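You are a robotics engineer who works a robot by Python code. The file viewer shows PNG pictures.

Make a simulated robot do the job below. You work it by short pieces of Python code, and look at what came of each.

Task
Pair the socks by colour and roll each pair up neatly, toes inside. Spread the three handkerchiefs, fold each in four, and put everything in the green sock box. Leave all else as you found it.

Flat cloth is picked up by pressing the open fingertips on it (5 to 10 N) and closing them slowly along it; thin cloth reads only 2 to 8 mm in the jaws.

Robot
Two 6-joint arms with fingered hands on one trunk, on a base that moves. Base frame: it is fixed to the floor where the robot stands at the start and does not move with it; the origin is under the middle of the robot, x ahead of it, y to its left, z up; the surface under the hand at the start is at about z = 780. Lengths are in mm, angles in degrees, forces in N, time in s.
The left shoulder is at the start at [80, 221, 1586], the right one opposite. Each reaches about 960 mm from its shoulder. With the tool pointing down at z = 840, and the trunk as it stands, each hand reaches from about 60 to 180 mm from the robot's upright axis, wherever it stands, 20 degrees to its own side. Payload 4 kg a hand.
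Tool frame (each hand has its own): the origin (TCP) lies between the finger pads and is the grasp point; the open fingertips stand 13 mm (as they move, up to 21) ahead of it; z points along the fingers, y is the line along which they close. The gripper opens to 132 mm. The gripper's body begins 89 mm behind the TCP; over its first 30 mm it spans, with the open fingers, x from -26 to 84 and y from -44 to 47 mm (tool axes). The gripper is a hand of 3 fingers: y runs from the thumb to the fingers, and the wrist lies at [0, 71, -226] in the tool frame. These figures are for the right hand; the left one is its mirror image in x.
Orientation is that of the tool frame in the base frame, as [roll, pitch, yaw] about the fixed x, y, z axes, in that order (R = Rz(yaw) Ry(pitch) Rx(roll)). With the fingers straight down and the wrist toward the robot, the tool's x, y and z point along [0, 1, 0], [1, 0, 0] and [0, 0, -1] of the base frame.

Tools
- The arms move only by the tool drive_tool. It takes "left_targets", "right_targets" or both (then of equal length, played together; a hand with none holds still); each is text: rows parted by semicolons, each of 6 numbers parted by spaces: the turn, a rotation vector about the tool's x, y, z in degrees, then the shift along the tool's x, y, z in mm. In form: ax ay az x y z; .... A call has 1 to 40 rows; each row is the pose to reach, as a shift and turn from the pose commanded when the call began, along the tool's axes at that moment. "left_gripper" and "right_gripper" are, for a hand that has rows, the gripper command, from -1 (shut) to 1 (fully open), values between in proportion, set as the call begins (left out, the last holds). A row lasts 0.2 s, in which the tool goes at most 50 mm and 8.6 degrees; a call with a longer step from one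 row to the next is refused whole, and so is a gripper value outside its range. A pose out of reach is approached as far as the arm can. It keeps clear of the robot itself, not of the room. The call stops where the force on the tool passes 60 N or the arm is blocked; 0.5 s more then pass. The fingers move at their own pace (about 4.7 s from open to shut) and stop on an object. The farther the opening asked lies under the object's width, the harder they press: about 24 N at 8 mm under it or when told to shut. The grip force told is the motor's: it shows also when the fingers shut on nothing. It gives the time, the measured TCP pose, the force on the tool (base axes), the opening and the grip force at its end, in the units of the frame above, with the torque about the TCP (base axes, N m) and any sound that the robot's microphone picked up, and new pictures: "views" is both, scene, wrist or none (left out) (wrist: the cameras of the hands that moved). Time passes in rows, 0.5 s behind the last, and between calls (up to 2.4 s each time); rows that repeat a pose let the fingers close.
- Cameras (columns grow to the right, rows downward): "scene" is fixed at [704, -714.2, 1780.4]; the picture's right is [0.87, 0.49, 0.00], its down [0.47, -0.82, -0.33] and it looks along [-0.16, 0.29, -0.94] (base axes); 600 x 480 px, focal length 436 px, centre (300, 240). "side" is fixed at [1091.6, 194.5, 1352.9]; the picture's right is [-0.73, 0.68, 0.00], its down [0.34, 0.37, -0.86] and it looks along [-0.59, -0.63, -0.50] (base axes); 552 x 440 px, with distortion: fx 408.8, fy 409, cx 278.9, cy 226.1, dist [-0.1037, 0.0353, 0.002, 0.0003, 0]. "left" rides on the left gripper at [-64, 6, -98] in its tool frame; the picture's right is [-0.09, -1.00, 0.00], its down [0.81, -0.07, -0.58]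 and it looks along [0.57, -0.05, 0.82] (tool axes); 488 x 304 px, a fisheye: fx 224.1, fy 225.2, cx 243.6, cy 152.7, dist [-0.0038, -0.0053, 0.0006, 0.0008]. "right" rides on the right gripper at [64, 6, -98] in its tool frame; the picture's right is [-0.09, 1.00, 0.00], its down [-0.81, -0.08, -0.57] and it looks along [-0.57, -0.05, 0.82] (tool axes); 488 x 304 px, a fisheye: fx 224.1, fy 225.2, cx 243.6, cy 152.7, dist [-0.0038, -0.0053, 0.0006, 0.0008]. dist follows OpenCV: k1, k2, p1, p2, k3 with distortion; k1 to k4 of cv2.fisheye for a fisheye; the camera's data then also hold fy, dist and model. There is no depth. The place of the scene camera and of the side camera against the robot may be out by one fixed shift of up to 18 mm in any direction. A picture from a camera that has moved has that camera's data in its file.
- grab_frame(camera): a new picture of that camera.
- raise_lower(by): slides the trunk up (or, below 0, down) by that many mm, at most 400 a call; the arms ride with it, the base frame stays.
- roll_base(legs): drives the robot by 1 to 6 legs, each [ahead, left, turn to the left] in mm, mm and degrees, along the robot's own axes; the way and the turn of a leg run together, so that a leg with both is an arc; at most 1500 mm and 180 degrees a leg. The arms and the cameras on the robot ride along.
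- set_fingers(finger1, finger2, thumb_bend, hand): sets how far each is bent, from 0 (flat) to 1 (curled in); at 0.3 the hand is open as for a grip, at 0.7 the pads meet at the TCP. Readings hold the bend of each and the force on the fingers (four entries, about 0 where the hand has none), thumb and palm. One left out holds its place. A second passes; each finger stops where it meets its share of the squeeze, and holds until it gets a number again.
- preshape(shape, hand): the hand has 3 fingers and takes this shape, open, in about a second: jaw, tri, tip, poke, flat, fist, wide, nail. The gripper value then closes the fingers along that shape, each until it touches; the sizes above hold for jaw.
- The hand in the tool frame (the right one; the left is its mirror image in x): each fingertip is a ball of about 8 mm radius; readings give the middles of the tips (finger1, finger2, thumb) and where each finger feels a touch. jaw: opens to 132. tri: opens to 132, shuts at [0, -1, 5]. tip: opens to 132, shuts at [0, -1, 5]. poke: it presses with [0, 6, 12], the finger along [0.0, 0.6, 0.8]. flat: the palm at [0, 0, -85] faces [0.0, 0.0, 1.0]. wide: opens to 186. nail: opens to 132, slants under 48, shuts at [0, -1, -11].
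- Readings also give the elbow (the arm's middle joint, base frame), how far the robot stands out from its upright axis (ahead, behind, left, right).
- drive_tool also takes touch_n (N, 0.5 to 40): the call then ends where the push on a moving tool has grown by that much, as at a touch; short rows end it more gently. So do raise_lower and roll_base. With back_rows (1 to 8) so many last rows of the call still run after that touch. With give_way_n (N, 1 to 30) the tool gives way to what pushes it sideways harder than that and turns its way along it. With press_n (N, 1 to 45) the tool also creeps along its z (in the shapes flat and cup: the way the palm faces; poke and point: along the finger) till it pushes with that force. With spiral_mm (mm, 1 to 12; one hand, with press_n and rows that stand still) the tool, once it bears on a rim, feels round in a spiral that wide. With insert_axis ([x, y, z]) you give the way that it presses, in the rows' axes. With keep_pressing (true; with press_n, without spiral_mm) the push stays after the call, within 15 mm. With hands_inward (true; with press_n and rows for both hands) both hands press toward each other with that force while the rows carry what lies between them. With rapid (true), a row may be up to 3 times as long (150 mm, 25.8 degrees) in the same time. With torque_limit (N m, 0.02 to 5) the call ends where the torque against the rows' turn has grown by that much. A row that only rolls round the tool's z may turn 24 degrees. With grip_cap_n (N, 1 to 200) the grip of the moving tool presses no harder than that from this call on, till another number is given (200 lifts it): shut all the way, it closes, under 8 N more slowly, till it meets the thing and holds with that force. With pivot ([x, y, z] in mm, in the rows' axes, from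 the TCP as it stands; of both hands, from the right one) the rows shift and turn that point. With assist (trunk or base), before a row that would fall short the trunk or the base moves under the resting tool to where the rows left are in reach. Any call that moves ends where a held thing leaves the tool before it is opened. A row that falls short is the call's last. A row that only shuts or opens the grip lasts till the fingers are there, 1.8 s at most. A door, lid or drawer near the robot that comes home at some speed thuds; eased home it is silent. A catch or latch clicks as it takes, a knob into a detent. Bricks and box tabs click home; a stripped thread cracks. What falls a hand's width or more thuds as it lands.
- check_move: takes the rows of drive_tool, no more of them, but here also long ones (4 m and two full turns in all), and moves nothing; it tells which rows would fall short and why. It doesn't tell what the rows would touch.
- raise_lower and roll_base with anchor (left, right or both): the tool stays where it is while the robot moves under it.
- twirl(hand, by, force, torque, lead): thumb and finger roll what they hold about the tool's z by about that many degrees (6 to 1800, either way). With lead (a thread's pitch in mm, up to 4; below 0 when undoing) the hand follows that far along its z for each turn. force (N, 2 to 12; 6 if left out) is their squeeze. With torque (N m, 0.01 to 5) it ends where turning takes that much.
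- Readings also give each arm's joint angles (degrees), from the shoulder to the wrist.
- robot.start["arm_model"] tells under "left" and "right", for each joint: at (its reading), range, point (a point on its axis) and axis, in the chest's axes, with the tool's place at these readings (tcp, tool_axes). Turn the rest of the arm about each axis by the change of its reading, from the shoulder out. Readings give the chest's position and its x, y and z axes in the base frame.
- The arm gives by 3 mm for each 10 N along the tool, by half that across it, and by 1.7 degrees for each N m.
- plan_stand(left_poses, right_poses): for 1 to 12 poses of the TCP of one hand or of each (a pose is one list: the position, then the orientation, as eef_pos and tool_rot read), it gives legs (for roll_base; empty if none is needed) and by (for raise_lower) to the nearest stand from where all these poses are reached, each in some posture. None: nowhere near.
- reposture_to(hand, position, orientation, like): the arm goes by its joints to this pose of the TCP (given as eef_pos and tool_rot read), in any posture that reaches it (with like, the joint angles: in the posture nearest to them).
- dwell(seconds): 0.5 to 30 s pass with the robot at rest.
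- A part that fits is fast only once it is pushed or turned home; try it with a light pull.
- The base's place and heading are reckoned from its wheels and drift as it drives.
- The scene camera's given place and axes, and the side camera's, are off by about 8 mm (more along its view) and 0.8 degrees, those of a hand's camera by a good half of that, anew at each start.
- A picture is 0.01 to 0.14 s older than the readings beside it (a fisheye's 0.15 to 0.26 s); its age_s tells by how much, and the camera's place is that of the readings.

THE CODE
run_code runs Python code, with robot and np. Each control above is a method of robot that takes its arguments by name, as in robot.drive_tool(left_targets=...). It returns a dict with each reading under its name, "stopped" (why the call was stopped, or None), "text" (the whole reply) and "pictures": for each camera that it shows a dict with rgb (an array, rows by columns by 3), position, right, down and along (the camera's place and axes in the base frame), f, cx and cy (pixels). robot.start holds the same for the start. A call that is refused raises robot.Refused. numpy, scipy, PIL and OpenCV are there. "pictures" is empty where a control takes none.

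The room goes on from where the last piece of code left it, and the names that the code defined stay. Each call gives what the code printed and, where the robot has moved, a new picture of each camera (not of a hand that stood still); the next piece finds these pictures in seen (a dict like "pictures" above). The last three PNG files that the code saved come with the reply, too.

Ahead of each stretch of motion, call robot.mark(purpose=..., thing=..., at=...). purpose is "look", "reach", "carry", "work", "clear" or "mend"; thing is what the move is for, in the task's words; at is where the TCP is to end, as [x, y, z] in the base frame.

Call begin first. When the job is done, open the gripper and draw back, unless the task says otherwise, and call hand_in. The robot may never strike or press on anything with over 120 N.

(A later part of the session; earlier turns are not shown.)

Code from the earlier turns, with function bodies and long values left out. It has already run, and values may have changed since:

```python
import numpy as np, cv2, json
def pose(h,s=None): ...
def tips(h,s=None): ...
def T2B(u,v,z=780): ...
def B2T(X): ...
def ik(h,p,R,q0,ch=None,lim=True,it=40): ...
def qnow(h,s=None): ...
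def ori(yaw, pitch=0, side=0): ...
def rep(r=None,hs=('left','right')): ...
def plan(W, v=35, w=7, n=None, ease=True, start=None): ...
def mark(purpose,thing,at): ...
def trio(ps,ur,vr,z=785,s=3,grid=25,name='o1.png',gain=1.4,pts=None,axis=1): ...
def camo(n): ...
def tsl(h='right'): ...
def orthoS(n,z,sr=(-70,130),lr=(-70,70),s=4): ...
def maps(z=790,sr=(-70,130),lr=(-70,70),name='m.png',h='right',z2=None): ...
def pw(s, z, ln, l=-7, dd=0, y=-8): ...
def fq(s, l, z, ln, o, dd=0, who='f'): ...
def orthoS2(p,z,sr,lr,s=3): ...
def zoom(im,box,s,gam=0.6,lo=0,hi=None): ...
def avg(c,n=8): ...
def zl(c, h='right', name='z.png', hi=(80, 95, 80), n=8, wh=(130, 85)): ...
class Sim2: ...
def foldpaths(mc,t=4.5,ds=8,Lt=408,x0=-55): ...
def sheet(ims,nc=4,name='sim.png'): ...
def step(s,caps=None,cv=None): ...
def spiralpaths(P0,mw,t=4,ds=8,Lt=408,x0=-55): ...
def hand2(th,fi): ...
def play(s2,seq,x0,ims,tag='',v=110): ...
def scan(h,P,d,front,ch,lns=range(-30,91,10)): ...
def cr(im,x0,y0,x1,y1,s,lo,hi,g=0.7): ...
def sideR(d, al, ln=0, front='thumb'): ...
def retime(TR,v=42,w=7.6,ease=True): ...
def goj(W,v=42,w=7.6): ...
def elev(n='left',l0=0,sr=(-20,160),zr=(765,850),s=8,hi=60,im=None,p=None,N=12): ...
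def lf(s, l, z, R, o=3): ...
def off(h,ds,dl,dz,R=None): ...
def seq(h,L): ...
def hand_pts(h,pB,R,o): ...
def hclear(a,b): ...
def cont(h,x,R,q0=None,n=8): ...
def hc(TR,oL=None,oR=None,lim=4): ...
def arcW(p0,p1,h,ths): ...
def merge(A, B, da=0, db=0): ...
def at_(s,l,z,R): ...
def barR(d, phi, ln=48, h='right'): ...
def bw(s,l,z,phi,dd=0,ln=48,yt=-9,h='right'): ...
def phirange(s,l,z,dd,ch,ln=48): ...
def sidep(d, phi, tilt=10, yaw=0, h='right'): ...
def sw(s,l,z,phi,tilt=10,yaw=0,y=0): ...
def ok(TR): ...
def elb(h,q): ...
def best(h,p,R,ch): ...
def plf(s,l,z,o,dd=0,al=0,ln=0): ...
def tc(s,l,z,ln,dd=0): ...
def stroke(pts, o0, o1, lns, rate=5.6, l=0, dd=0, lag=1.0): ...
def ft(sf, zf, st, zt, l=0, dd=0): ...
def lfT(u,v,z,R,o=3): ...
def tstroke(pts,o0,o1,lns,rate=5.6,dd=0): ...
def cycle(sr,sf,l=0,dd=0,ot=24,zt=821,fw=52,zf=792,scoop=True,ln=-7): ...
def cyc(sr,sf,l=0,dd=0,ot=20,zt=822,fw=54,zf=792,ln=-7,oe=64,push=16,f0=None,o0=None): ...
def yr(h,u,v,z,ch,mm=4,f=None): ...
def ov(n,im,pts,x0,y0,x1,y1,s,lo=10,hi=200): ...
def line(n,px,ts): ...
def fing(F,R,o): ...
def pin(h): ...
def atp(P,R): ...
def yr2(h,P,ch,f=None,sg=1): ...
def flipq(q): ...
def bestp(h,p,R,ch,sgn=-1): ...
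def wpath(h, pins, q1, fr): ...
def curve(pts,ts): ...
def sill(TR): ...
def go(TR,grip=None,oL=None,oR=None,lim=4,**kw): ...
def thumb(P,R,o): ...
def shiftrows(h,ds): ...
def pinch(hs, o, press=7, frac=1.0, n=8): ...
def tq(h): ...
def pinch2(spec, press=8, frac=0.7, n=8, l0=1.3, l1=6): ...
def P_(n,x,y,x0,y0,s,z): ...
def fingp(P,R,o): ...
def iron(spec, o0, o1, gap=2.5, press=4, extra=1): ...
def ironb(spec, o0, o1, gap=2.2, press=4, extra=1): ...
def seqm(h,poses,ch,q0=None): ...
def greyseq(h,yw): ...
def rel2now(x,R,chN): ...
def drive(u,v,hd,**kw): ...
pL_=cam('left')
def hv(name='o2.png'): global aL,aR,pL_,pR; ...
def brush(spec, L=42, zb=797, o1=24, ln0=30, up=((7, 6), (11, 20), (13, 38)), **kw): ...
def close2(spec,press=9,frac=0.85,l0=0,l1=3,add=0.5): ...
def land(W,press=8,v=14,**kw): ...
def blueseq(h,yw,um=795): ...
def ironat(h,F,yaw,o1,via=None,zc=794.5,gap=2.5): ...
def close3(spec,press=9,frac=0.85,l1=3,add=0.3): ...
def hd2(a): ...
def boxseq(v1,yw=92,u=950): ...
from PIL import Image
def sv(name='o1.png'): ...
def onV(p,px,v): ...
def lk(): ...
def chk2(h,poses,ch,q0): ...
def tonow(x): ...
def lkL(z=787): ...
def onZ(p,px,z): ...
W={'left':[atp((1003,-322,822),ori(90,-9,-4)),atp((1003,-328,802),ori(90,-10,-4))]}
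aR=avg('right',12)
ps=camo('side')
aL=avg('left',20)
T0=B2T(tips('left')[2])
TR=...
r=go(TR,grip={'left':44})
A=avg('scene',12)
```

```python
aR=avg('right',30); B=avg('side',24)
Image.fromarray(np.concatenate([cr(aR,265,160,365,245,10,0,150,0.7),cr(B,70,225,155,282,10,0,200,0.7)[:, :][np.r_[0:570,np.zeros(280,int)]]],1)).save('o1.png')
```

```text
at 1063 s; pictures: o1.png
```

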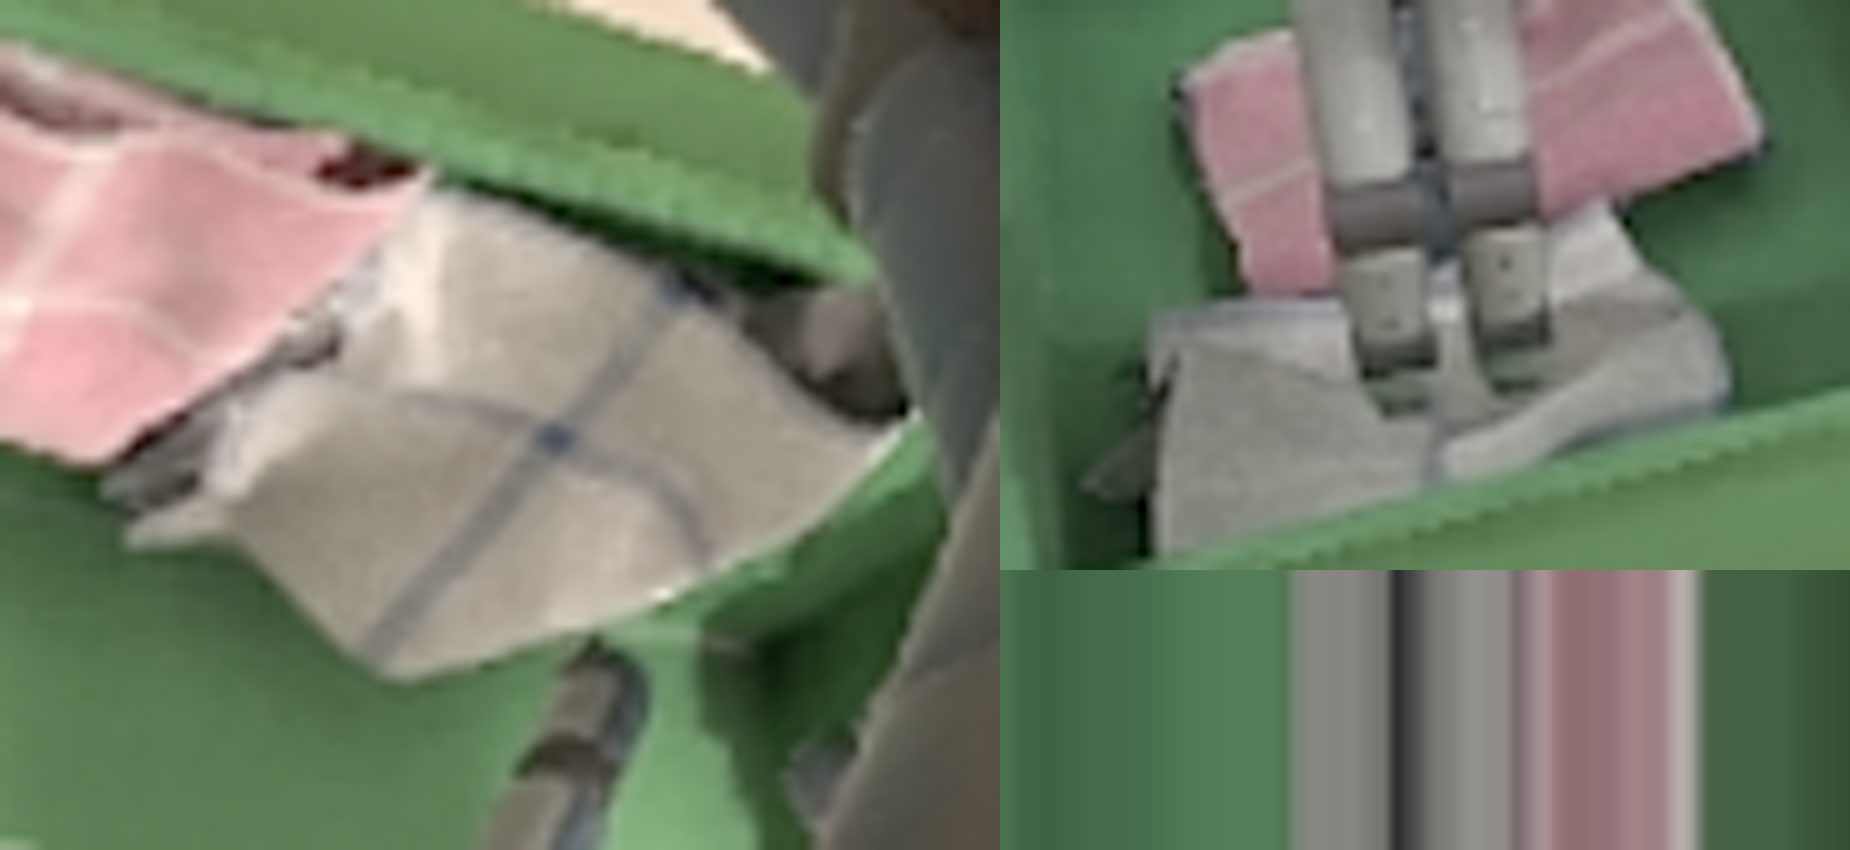

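```python
R=ori(90,0,-1)
mark('mend','slide the grey handkerchief off the back wall',(911,-349,800))
r=go(plan({'left':[atp((990,-355,846),ori(90,1,-2)),atp((985,-366,822),R),atp((985,-366,798),R)]},v=13),grip={'left':20}); print(tq('left'))
p,R=pose('left'); d=T2B(-74,17,0)-T2B(0,0,0)
TR={'left':[(p+d*s,R) for s in (0,0,0,0,.04,.13,.27,.43,.6,.76,.89,.97,1)]}
r=go(TR,press_n=2.5); rep(r,['left']); print([B2T(t).round(1) for t in tips('left')])
def lkL(z=787,ur=(850,1060),vr=(-440,-230)):
    hv(); B=avg('side',8); A=avg('scene',8)
    trio([dict(pL_,rgb=aL),dict(camo('scene'),rgb=A)],ur,vr,z=z,s=4.2,grid=25,name='o3.png',gain=1.6)
    Image.fromarray(np.concatenate([cr(B,75,190,185,290,9,0,230,0.7),cr(aL,150,0,400,250,3.6,0,170,0.7)],1)).save('o2.png')
lkL()
```

```text
hand gap [232, 225, 218, 212, 208, 203, 200, 199, 198, 198] lowest 788
sim left 10 rows, err 0.3 margins [100.  93.  53. 125.  29.  70.] end [ -7.  31.  55.  39. -77.  97.]
arm clearance 250
(array([ 0.234, -0.09 , -0.025]), array([-0.1,  1.6, -0.3]))
hand gap [198, 198, 198, 198, 195, 190, 183, 174, 165, 158, 152, 148, 147] lowest 788
sim left 13 rows, err 0.3 margins [ 99.  82.  53. 125.  32.  70.] end [ -8.  16.  77.  38. -83. 102.]
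arm clearance 241
  > left joints allow a turn about the tool's z of: [60.0, -60.0]
left T [ 912.7 -349.   800.3] yaw 90 z [ 0.02  0.01 -1.  ] F [0.5 1.3 3.8] open 21.1 grip 0.1 tips [[-12.9, 18.5, 4.0], [12.3, 18.1, 5.2], [0.5, -18.8, 4.3]] ff [0.0, 0.1, 0.0, 0.0, 0.1, 0.0] q [ -8.  16.  77.  38. -83. 102.]
t 1068.9 chest [ 333. -377. 1394.] [209.8, -451.9, -22.8]
[array([ 925.6, -330.5,  796.7]), array([ 900.5, -331. ,  794.9]), array([ 912.4, -367.8,  795.9])]
at 1069 s; pictures: scene, left, side, o3.png, o2.png
```

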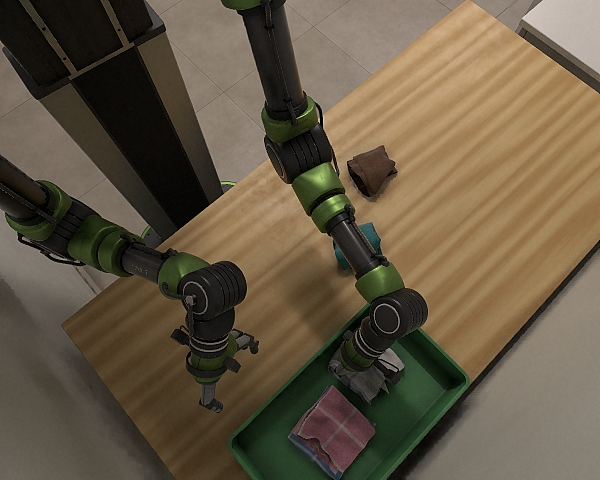

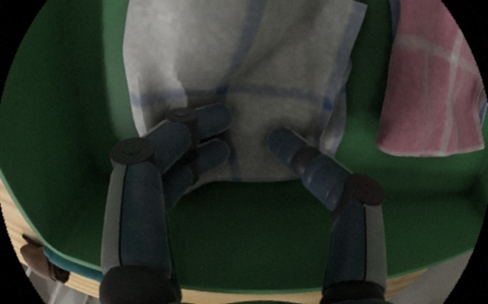

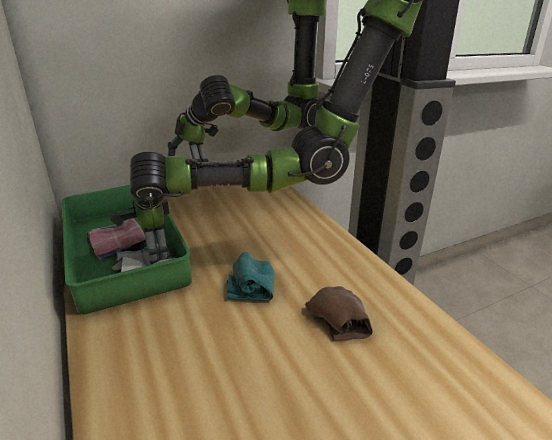

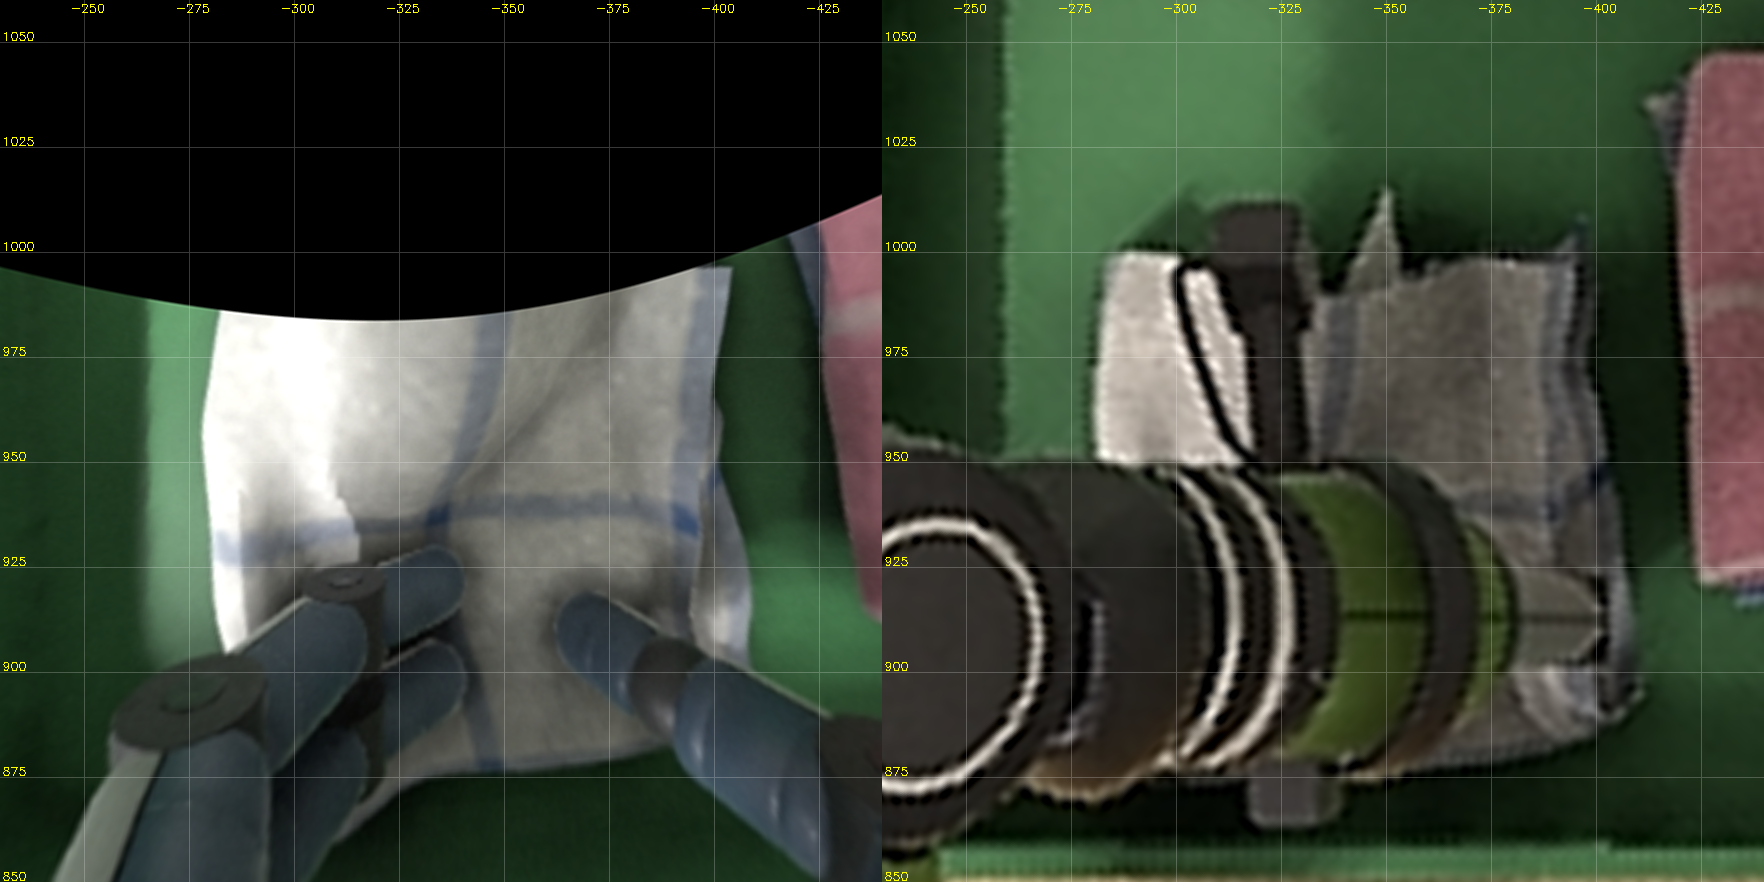

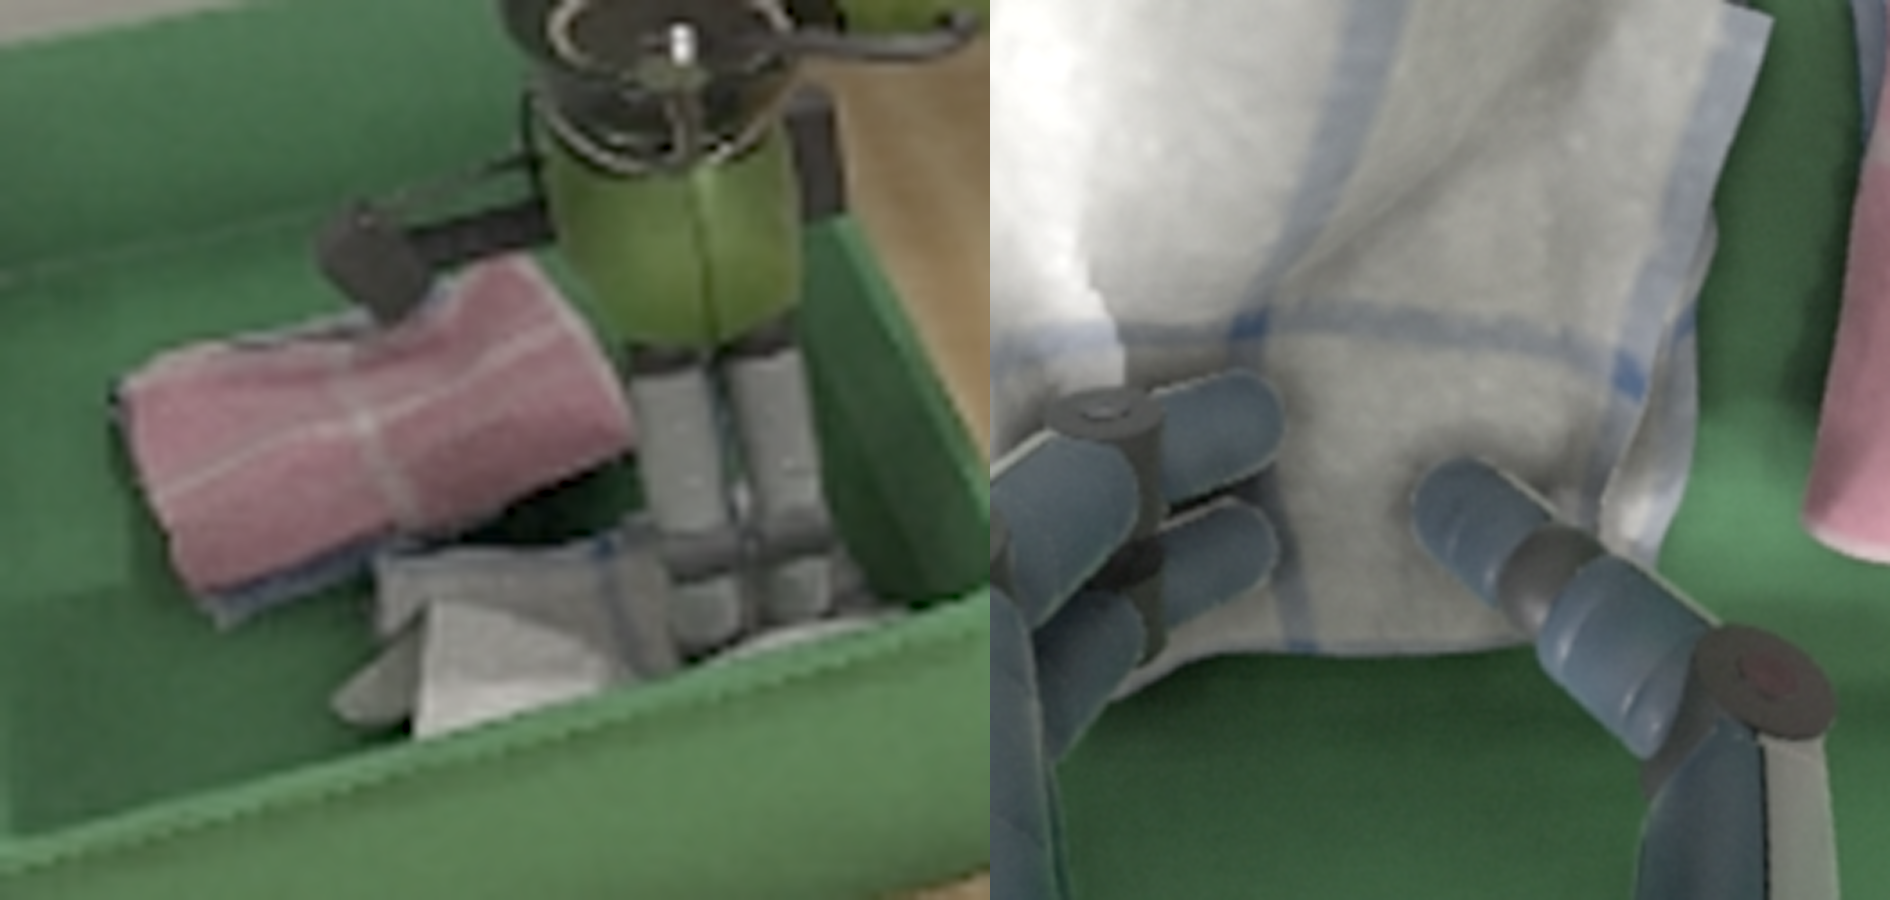

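```python
R=ori(68,5,-4)
mark('mend','stray corner of the grey handkerchief',(1020,-320,845))
r=go(plan({'left':[atp((912,-349,822),ori(90,0,-1)),atp((940,-342,852),ori(85,2,-2)),thumb((1012,-338,845),R,21)]},v=18)); rep(r,['left']); lkL()
aL=avg('left',16); Image.fromarray(cr(aL,170,40,400,230,6,0,140,0.6)).save('o1.png')
```

```text
hand gap [148, 149, 150, 157, 168, 178, 189, 201, 214, 227, 234] lowest 793
sim left 11 rows, err 0.3 margins [ 99.  83.  51. 126.  20.  68.] end [ -4.  37.  53.  35. -94.  78.]
arm clearance 241
  > left joints allow a turn about the tool's z of: [50.0, -90.0]
left T [1017.1 -320.6  848. ] yaw 68 z [ 0.09  0.05 -0.99] F [-1.3  1.6 -0.3] open 21.8 grip 0.0 tips [[-12.9, 18.5, 4.0], [12.3, 18.1, 5.2], [0.5, -18.8, 4.3]] ff [0.0, 0.0, 0.1, 0.1, 0.0, 0.0] q [ -4.  36.  54.  35. -95.  78.]
t 1071.7 chest [ 334. -377. 1394.] [209.8, -451.9, -22.8]
at 1072 s; pictures: scene, left, side, o3.png, o2.png, o1.png
```

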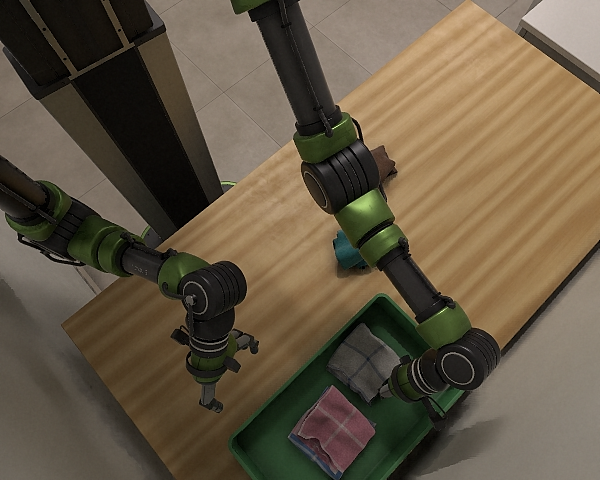

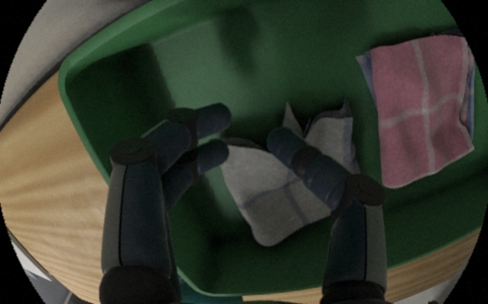

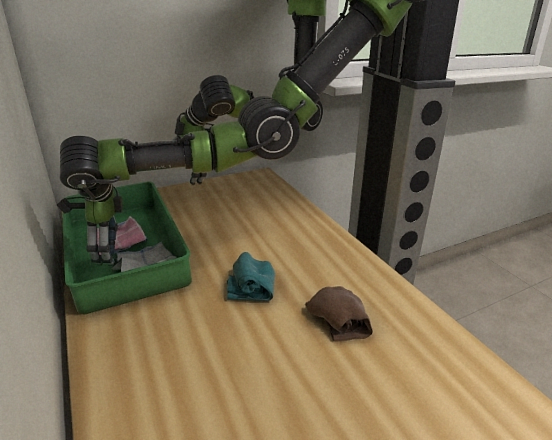

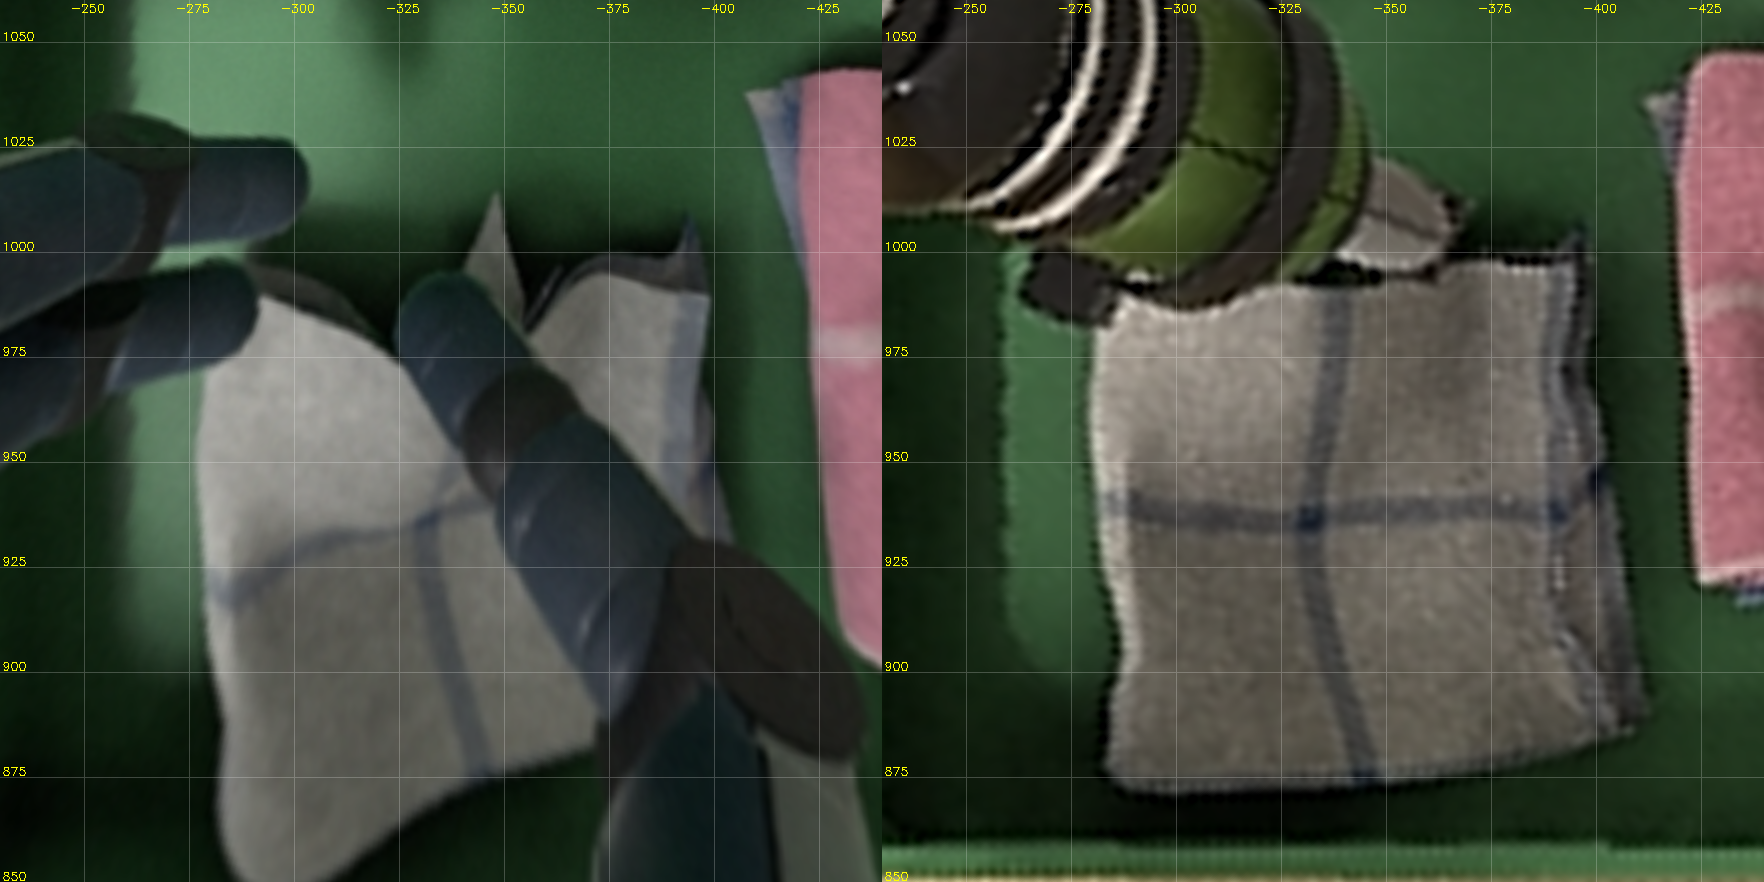

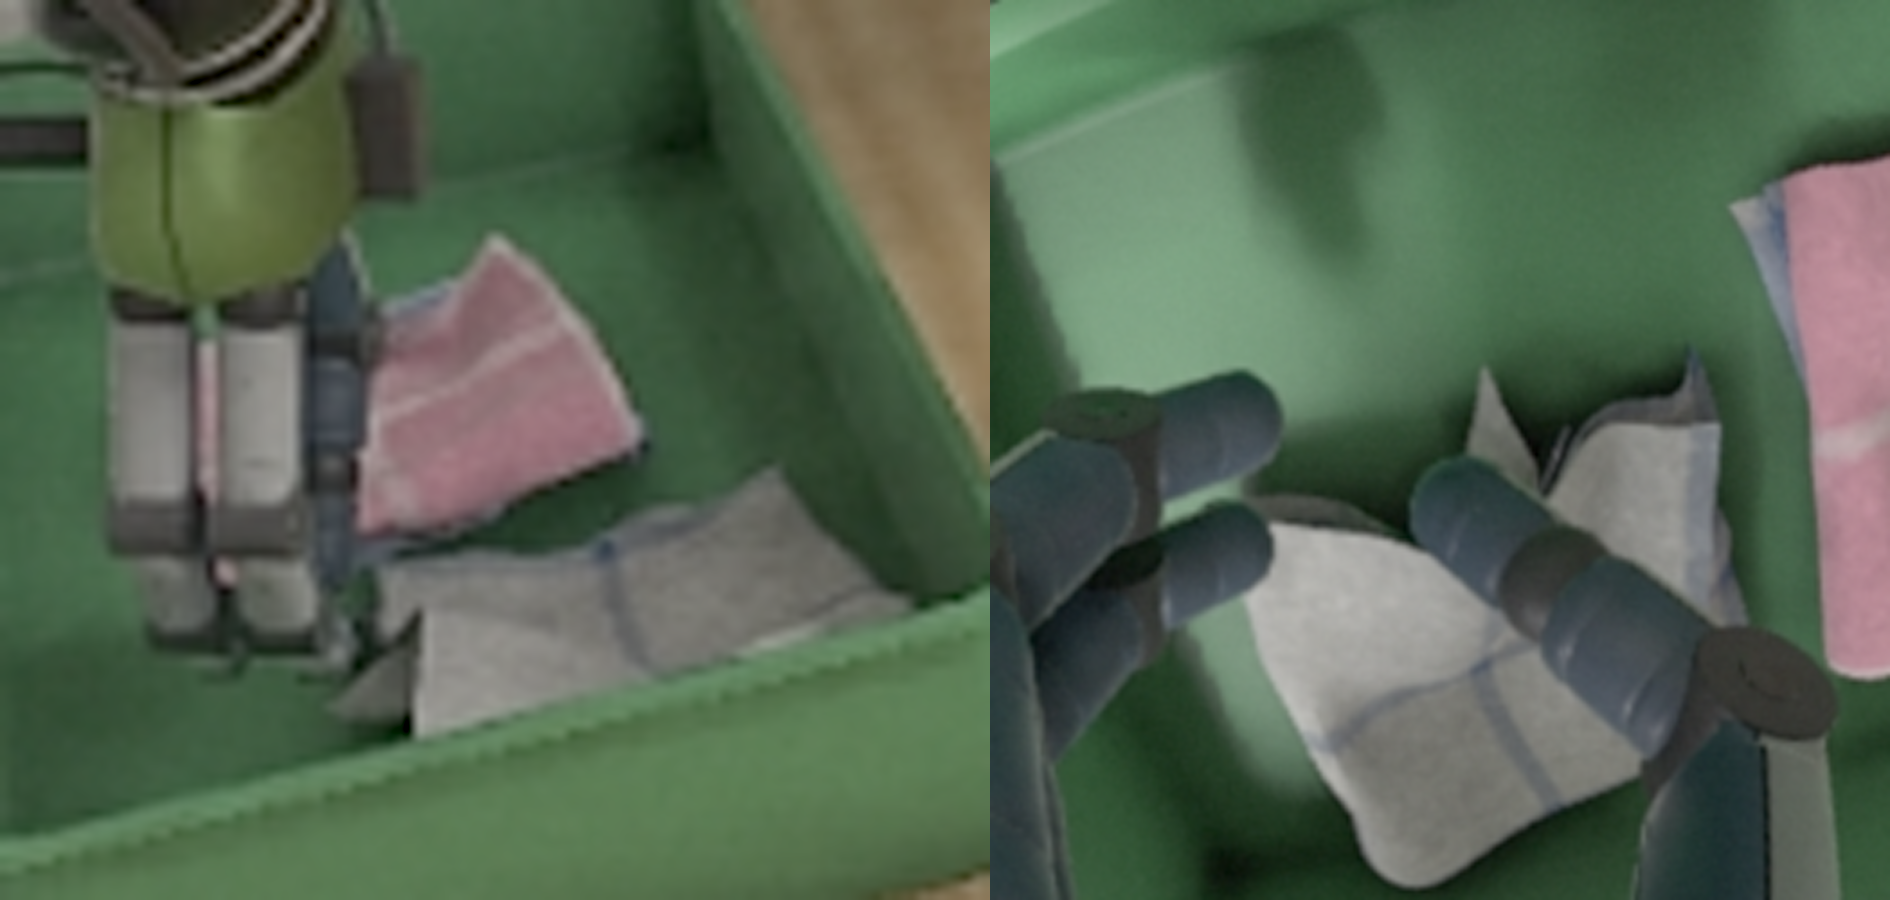

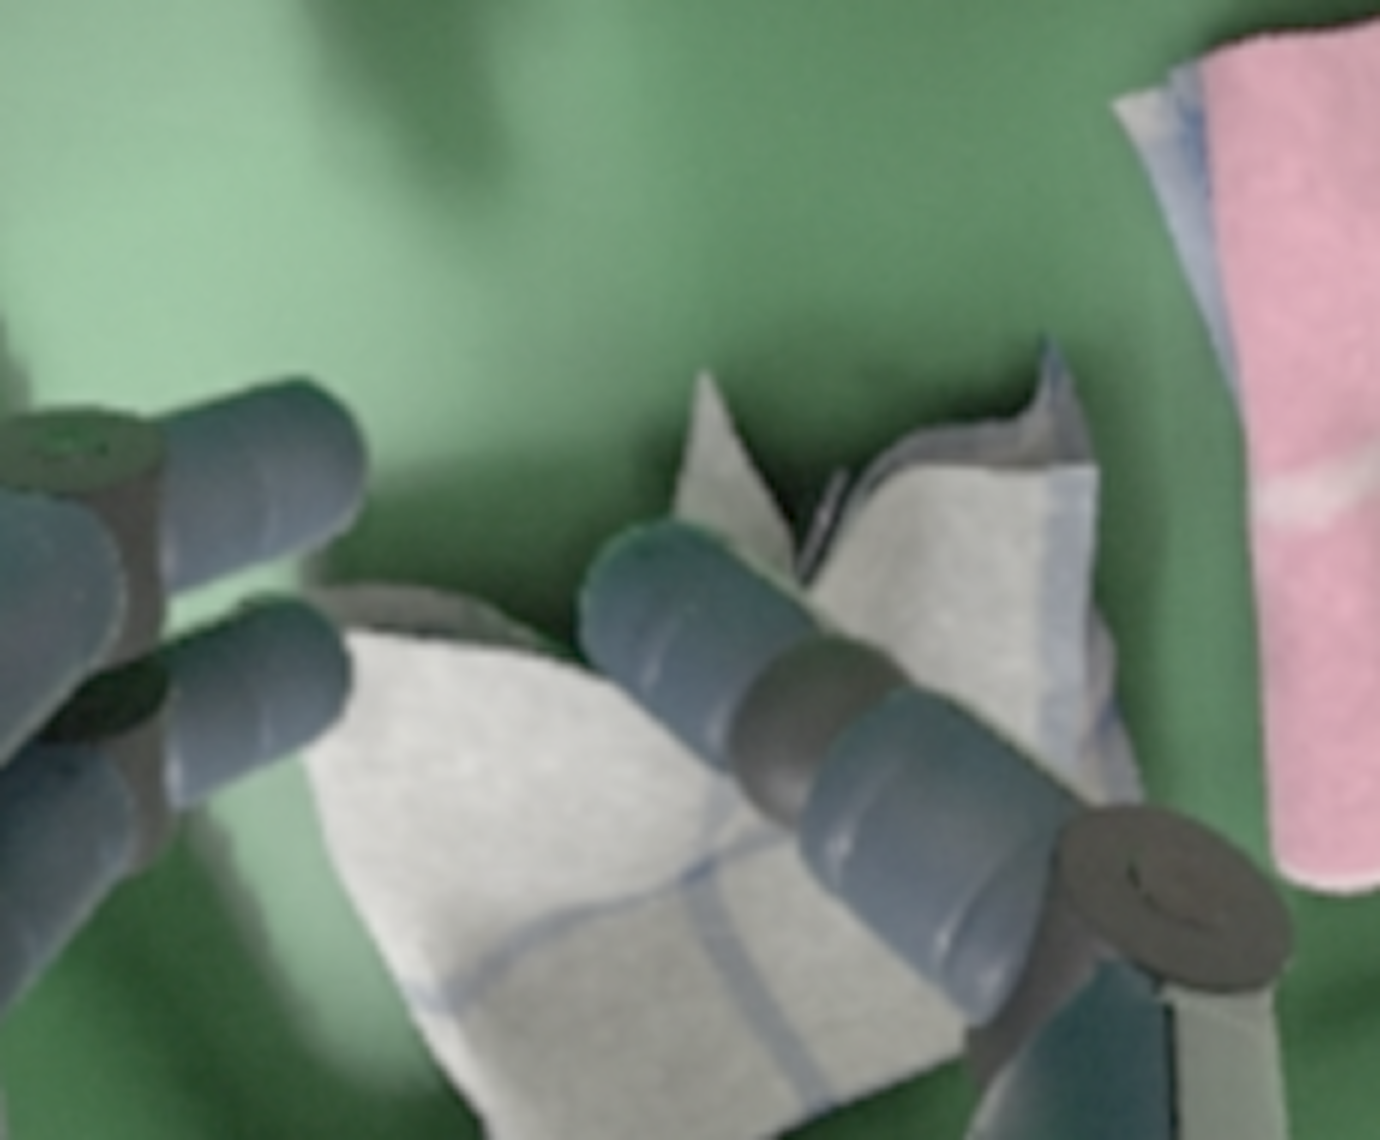

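```python
ps=camo('side')
for nm,(x,y) in dict(tip=(335,710),top=(418,615),bot=(410,720)).items(): print(nm,onV(ps,(75+x/9-.45,190+y/9-.45),-349))
R=ori(68,0,1)
W={'left':[thumb((1020,-358,822),ori(68,2,-1),11),thumb((1017,-362,798),R,11),thumb((1008,-362.5,794.5),R,11),thumb((1001,-362.5,794.5),R,11)]}
r=go(plan(W,v=9),grip={'left':11}); rep(r,['left']); print([B2T(t).round(1) for t in tips('left')]); lkL()
aL=avg('left',16); Image.fromarray(cr(aL,170,40,400,230,6,0,140,0.6)).save('o1.png')
```

```text
tip [1015.1 -349.   793.8]
top [ 990.2 -349.   815.6]
bot [ 998.  -349.   785.3]
hand gap [233, 232, 232, 233, 234, 235, 236, 236, 230, 224, 221] lowest 784
left hand would fall short: row 8, 9 (row 8: the arm is stretched; short by 8.0 mm and 1.0 degrees; another posture of the arm reaches the last pose; with assist the robot looks for a place from which the rows are in reach)
left fingertips at the last pose, as now bent (base frame): [[884.0, -618.0, 793.0], [865.0, -603.0, 793.0], [851.0, -639.0, 794.0]]
Traceback (most recent call last):
  File "code446", line 6, in <module>
    r=go(plan(W,v=9),grip={'left':11}); rep(r,['left']); print([B2T(t).round(1) for t in tips('left')]); lkL()
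  File "code298", line 15, in go
    return _go0(TR,grip,oL,oR,lim,**kw)
  File "code171", line 8, in go
    if not ok(TR): raise Exception('check_move objects')
                   ^^^^^^^^^^^^^^^^^^^^^^^^^^^^^^^^^^^^^
Exception: check_move objects
at 1072 s; pictures: scene, side
```

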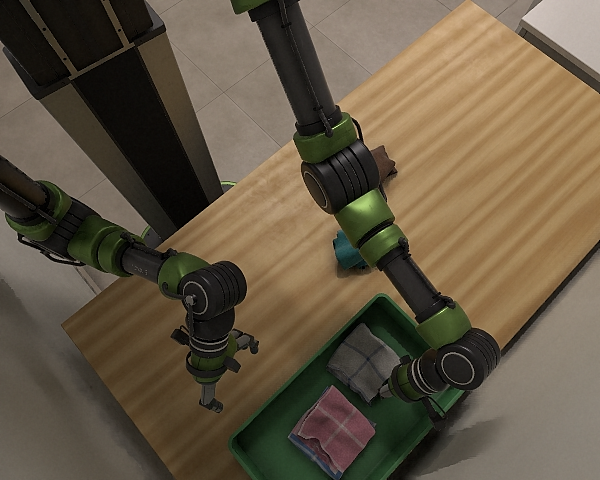

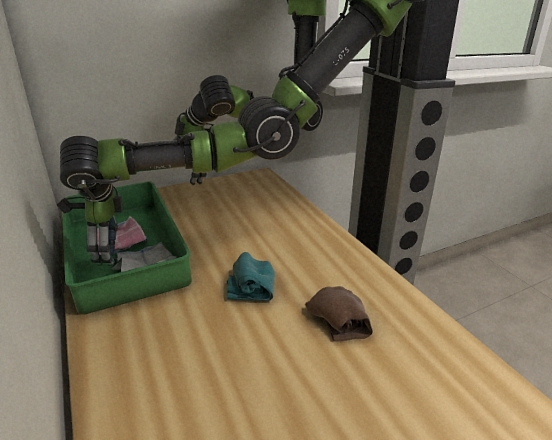

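```python
R=ori(68,1,-3)
for T_ in ((1013,-362,798),(1001,-362.5,794.5),(1009,-402,796)):
    x=thumb(T_,R,5); q,e,m=ik('left',T2B(*x[0]),x[1],qnow('left')); print(T_,round(e,1),q.round())
W={'left':[thumb((1016,-358,822),ori(68,3,-4),11),thumb((1013,-362,800),R,11),thumb((1007,-362.5,794.5),R,11),thumb((1001,-362.5,794.5),R,11)]}
r=go(plan(W,v=9),grip={'left':11}); rep(r,['left']); print([B2T(t).round(1) for t in tips('left')]); lkL()
aL=avg('left',16); Image.fromarray(cr(aL,170,40,400,230,6,0,140,0.6)).save('o1.png')
```

```text
(1013, -362, 798) 0.0 [ -5.  44.  32.  39. -83.  71.]
(1001, -362.5, 794.5) 0.0 [ -6.  40.  39.  39. -85.  73.]
(1009, -402, 796) 0.2 [ -9.  46.  27.  40. -79.  72.]
hand gap [232, 231, 229, 229, 227, 227, 226, 223, 218, 215] lowest 784
sim left 10 rows, err 0.3 margins [102.  81.  31. 125.  22.  94.] end [ -5.  40.  39.  39. -85.  73.]
arm clearance 258
  > left joints allow a turn about the tool's z of: [20.0, -80.0]
left T [1006.1 -350.3  799.2] yaw 68 z [ 0.05 -0.   -1.  ] F [-0.8  1.9  1.6] open 10.6 grip 0.1 tips [[-11.8, 14.5, 5.1], [12.1, 13.2, 4.9], [-0.1, -14.1, 3.7]] ff [0.0, 0.6, 0.0, 0.1, 1.7, 0.0] q [ -5.  40.  40.  39. -86.  73.]
t 1074.3 chest [ 334. -377. 1394.] [209.8, -451.9, -22.8]
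[array([1022.7, -341.3,  794.9]), array([1000.1, -333.5,  793.9]), array([1001.1, -363.4,  795.3])]
at 1074 s; pictures: scene, left, side, o3.png, o2.png, o1.png
```

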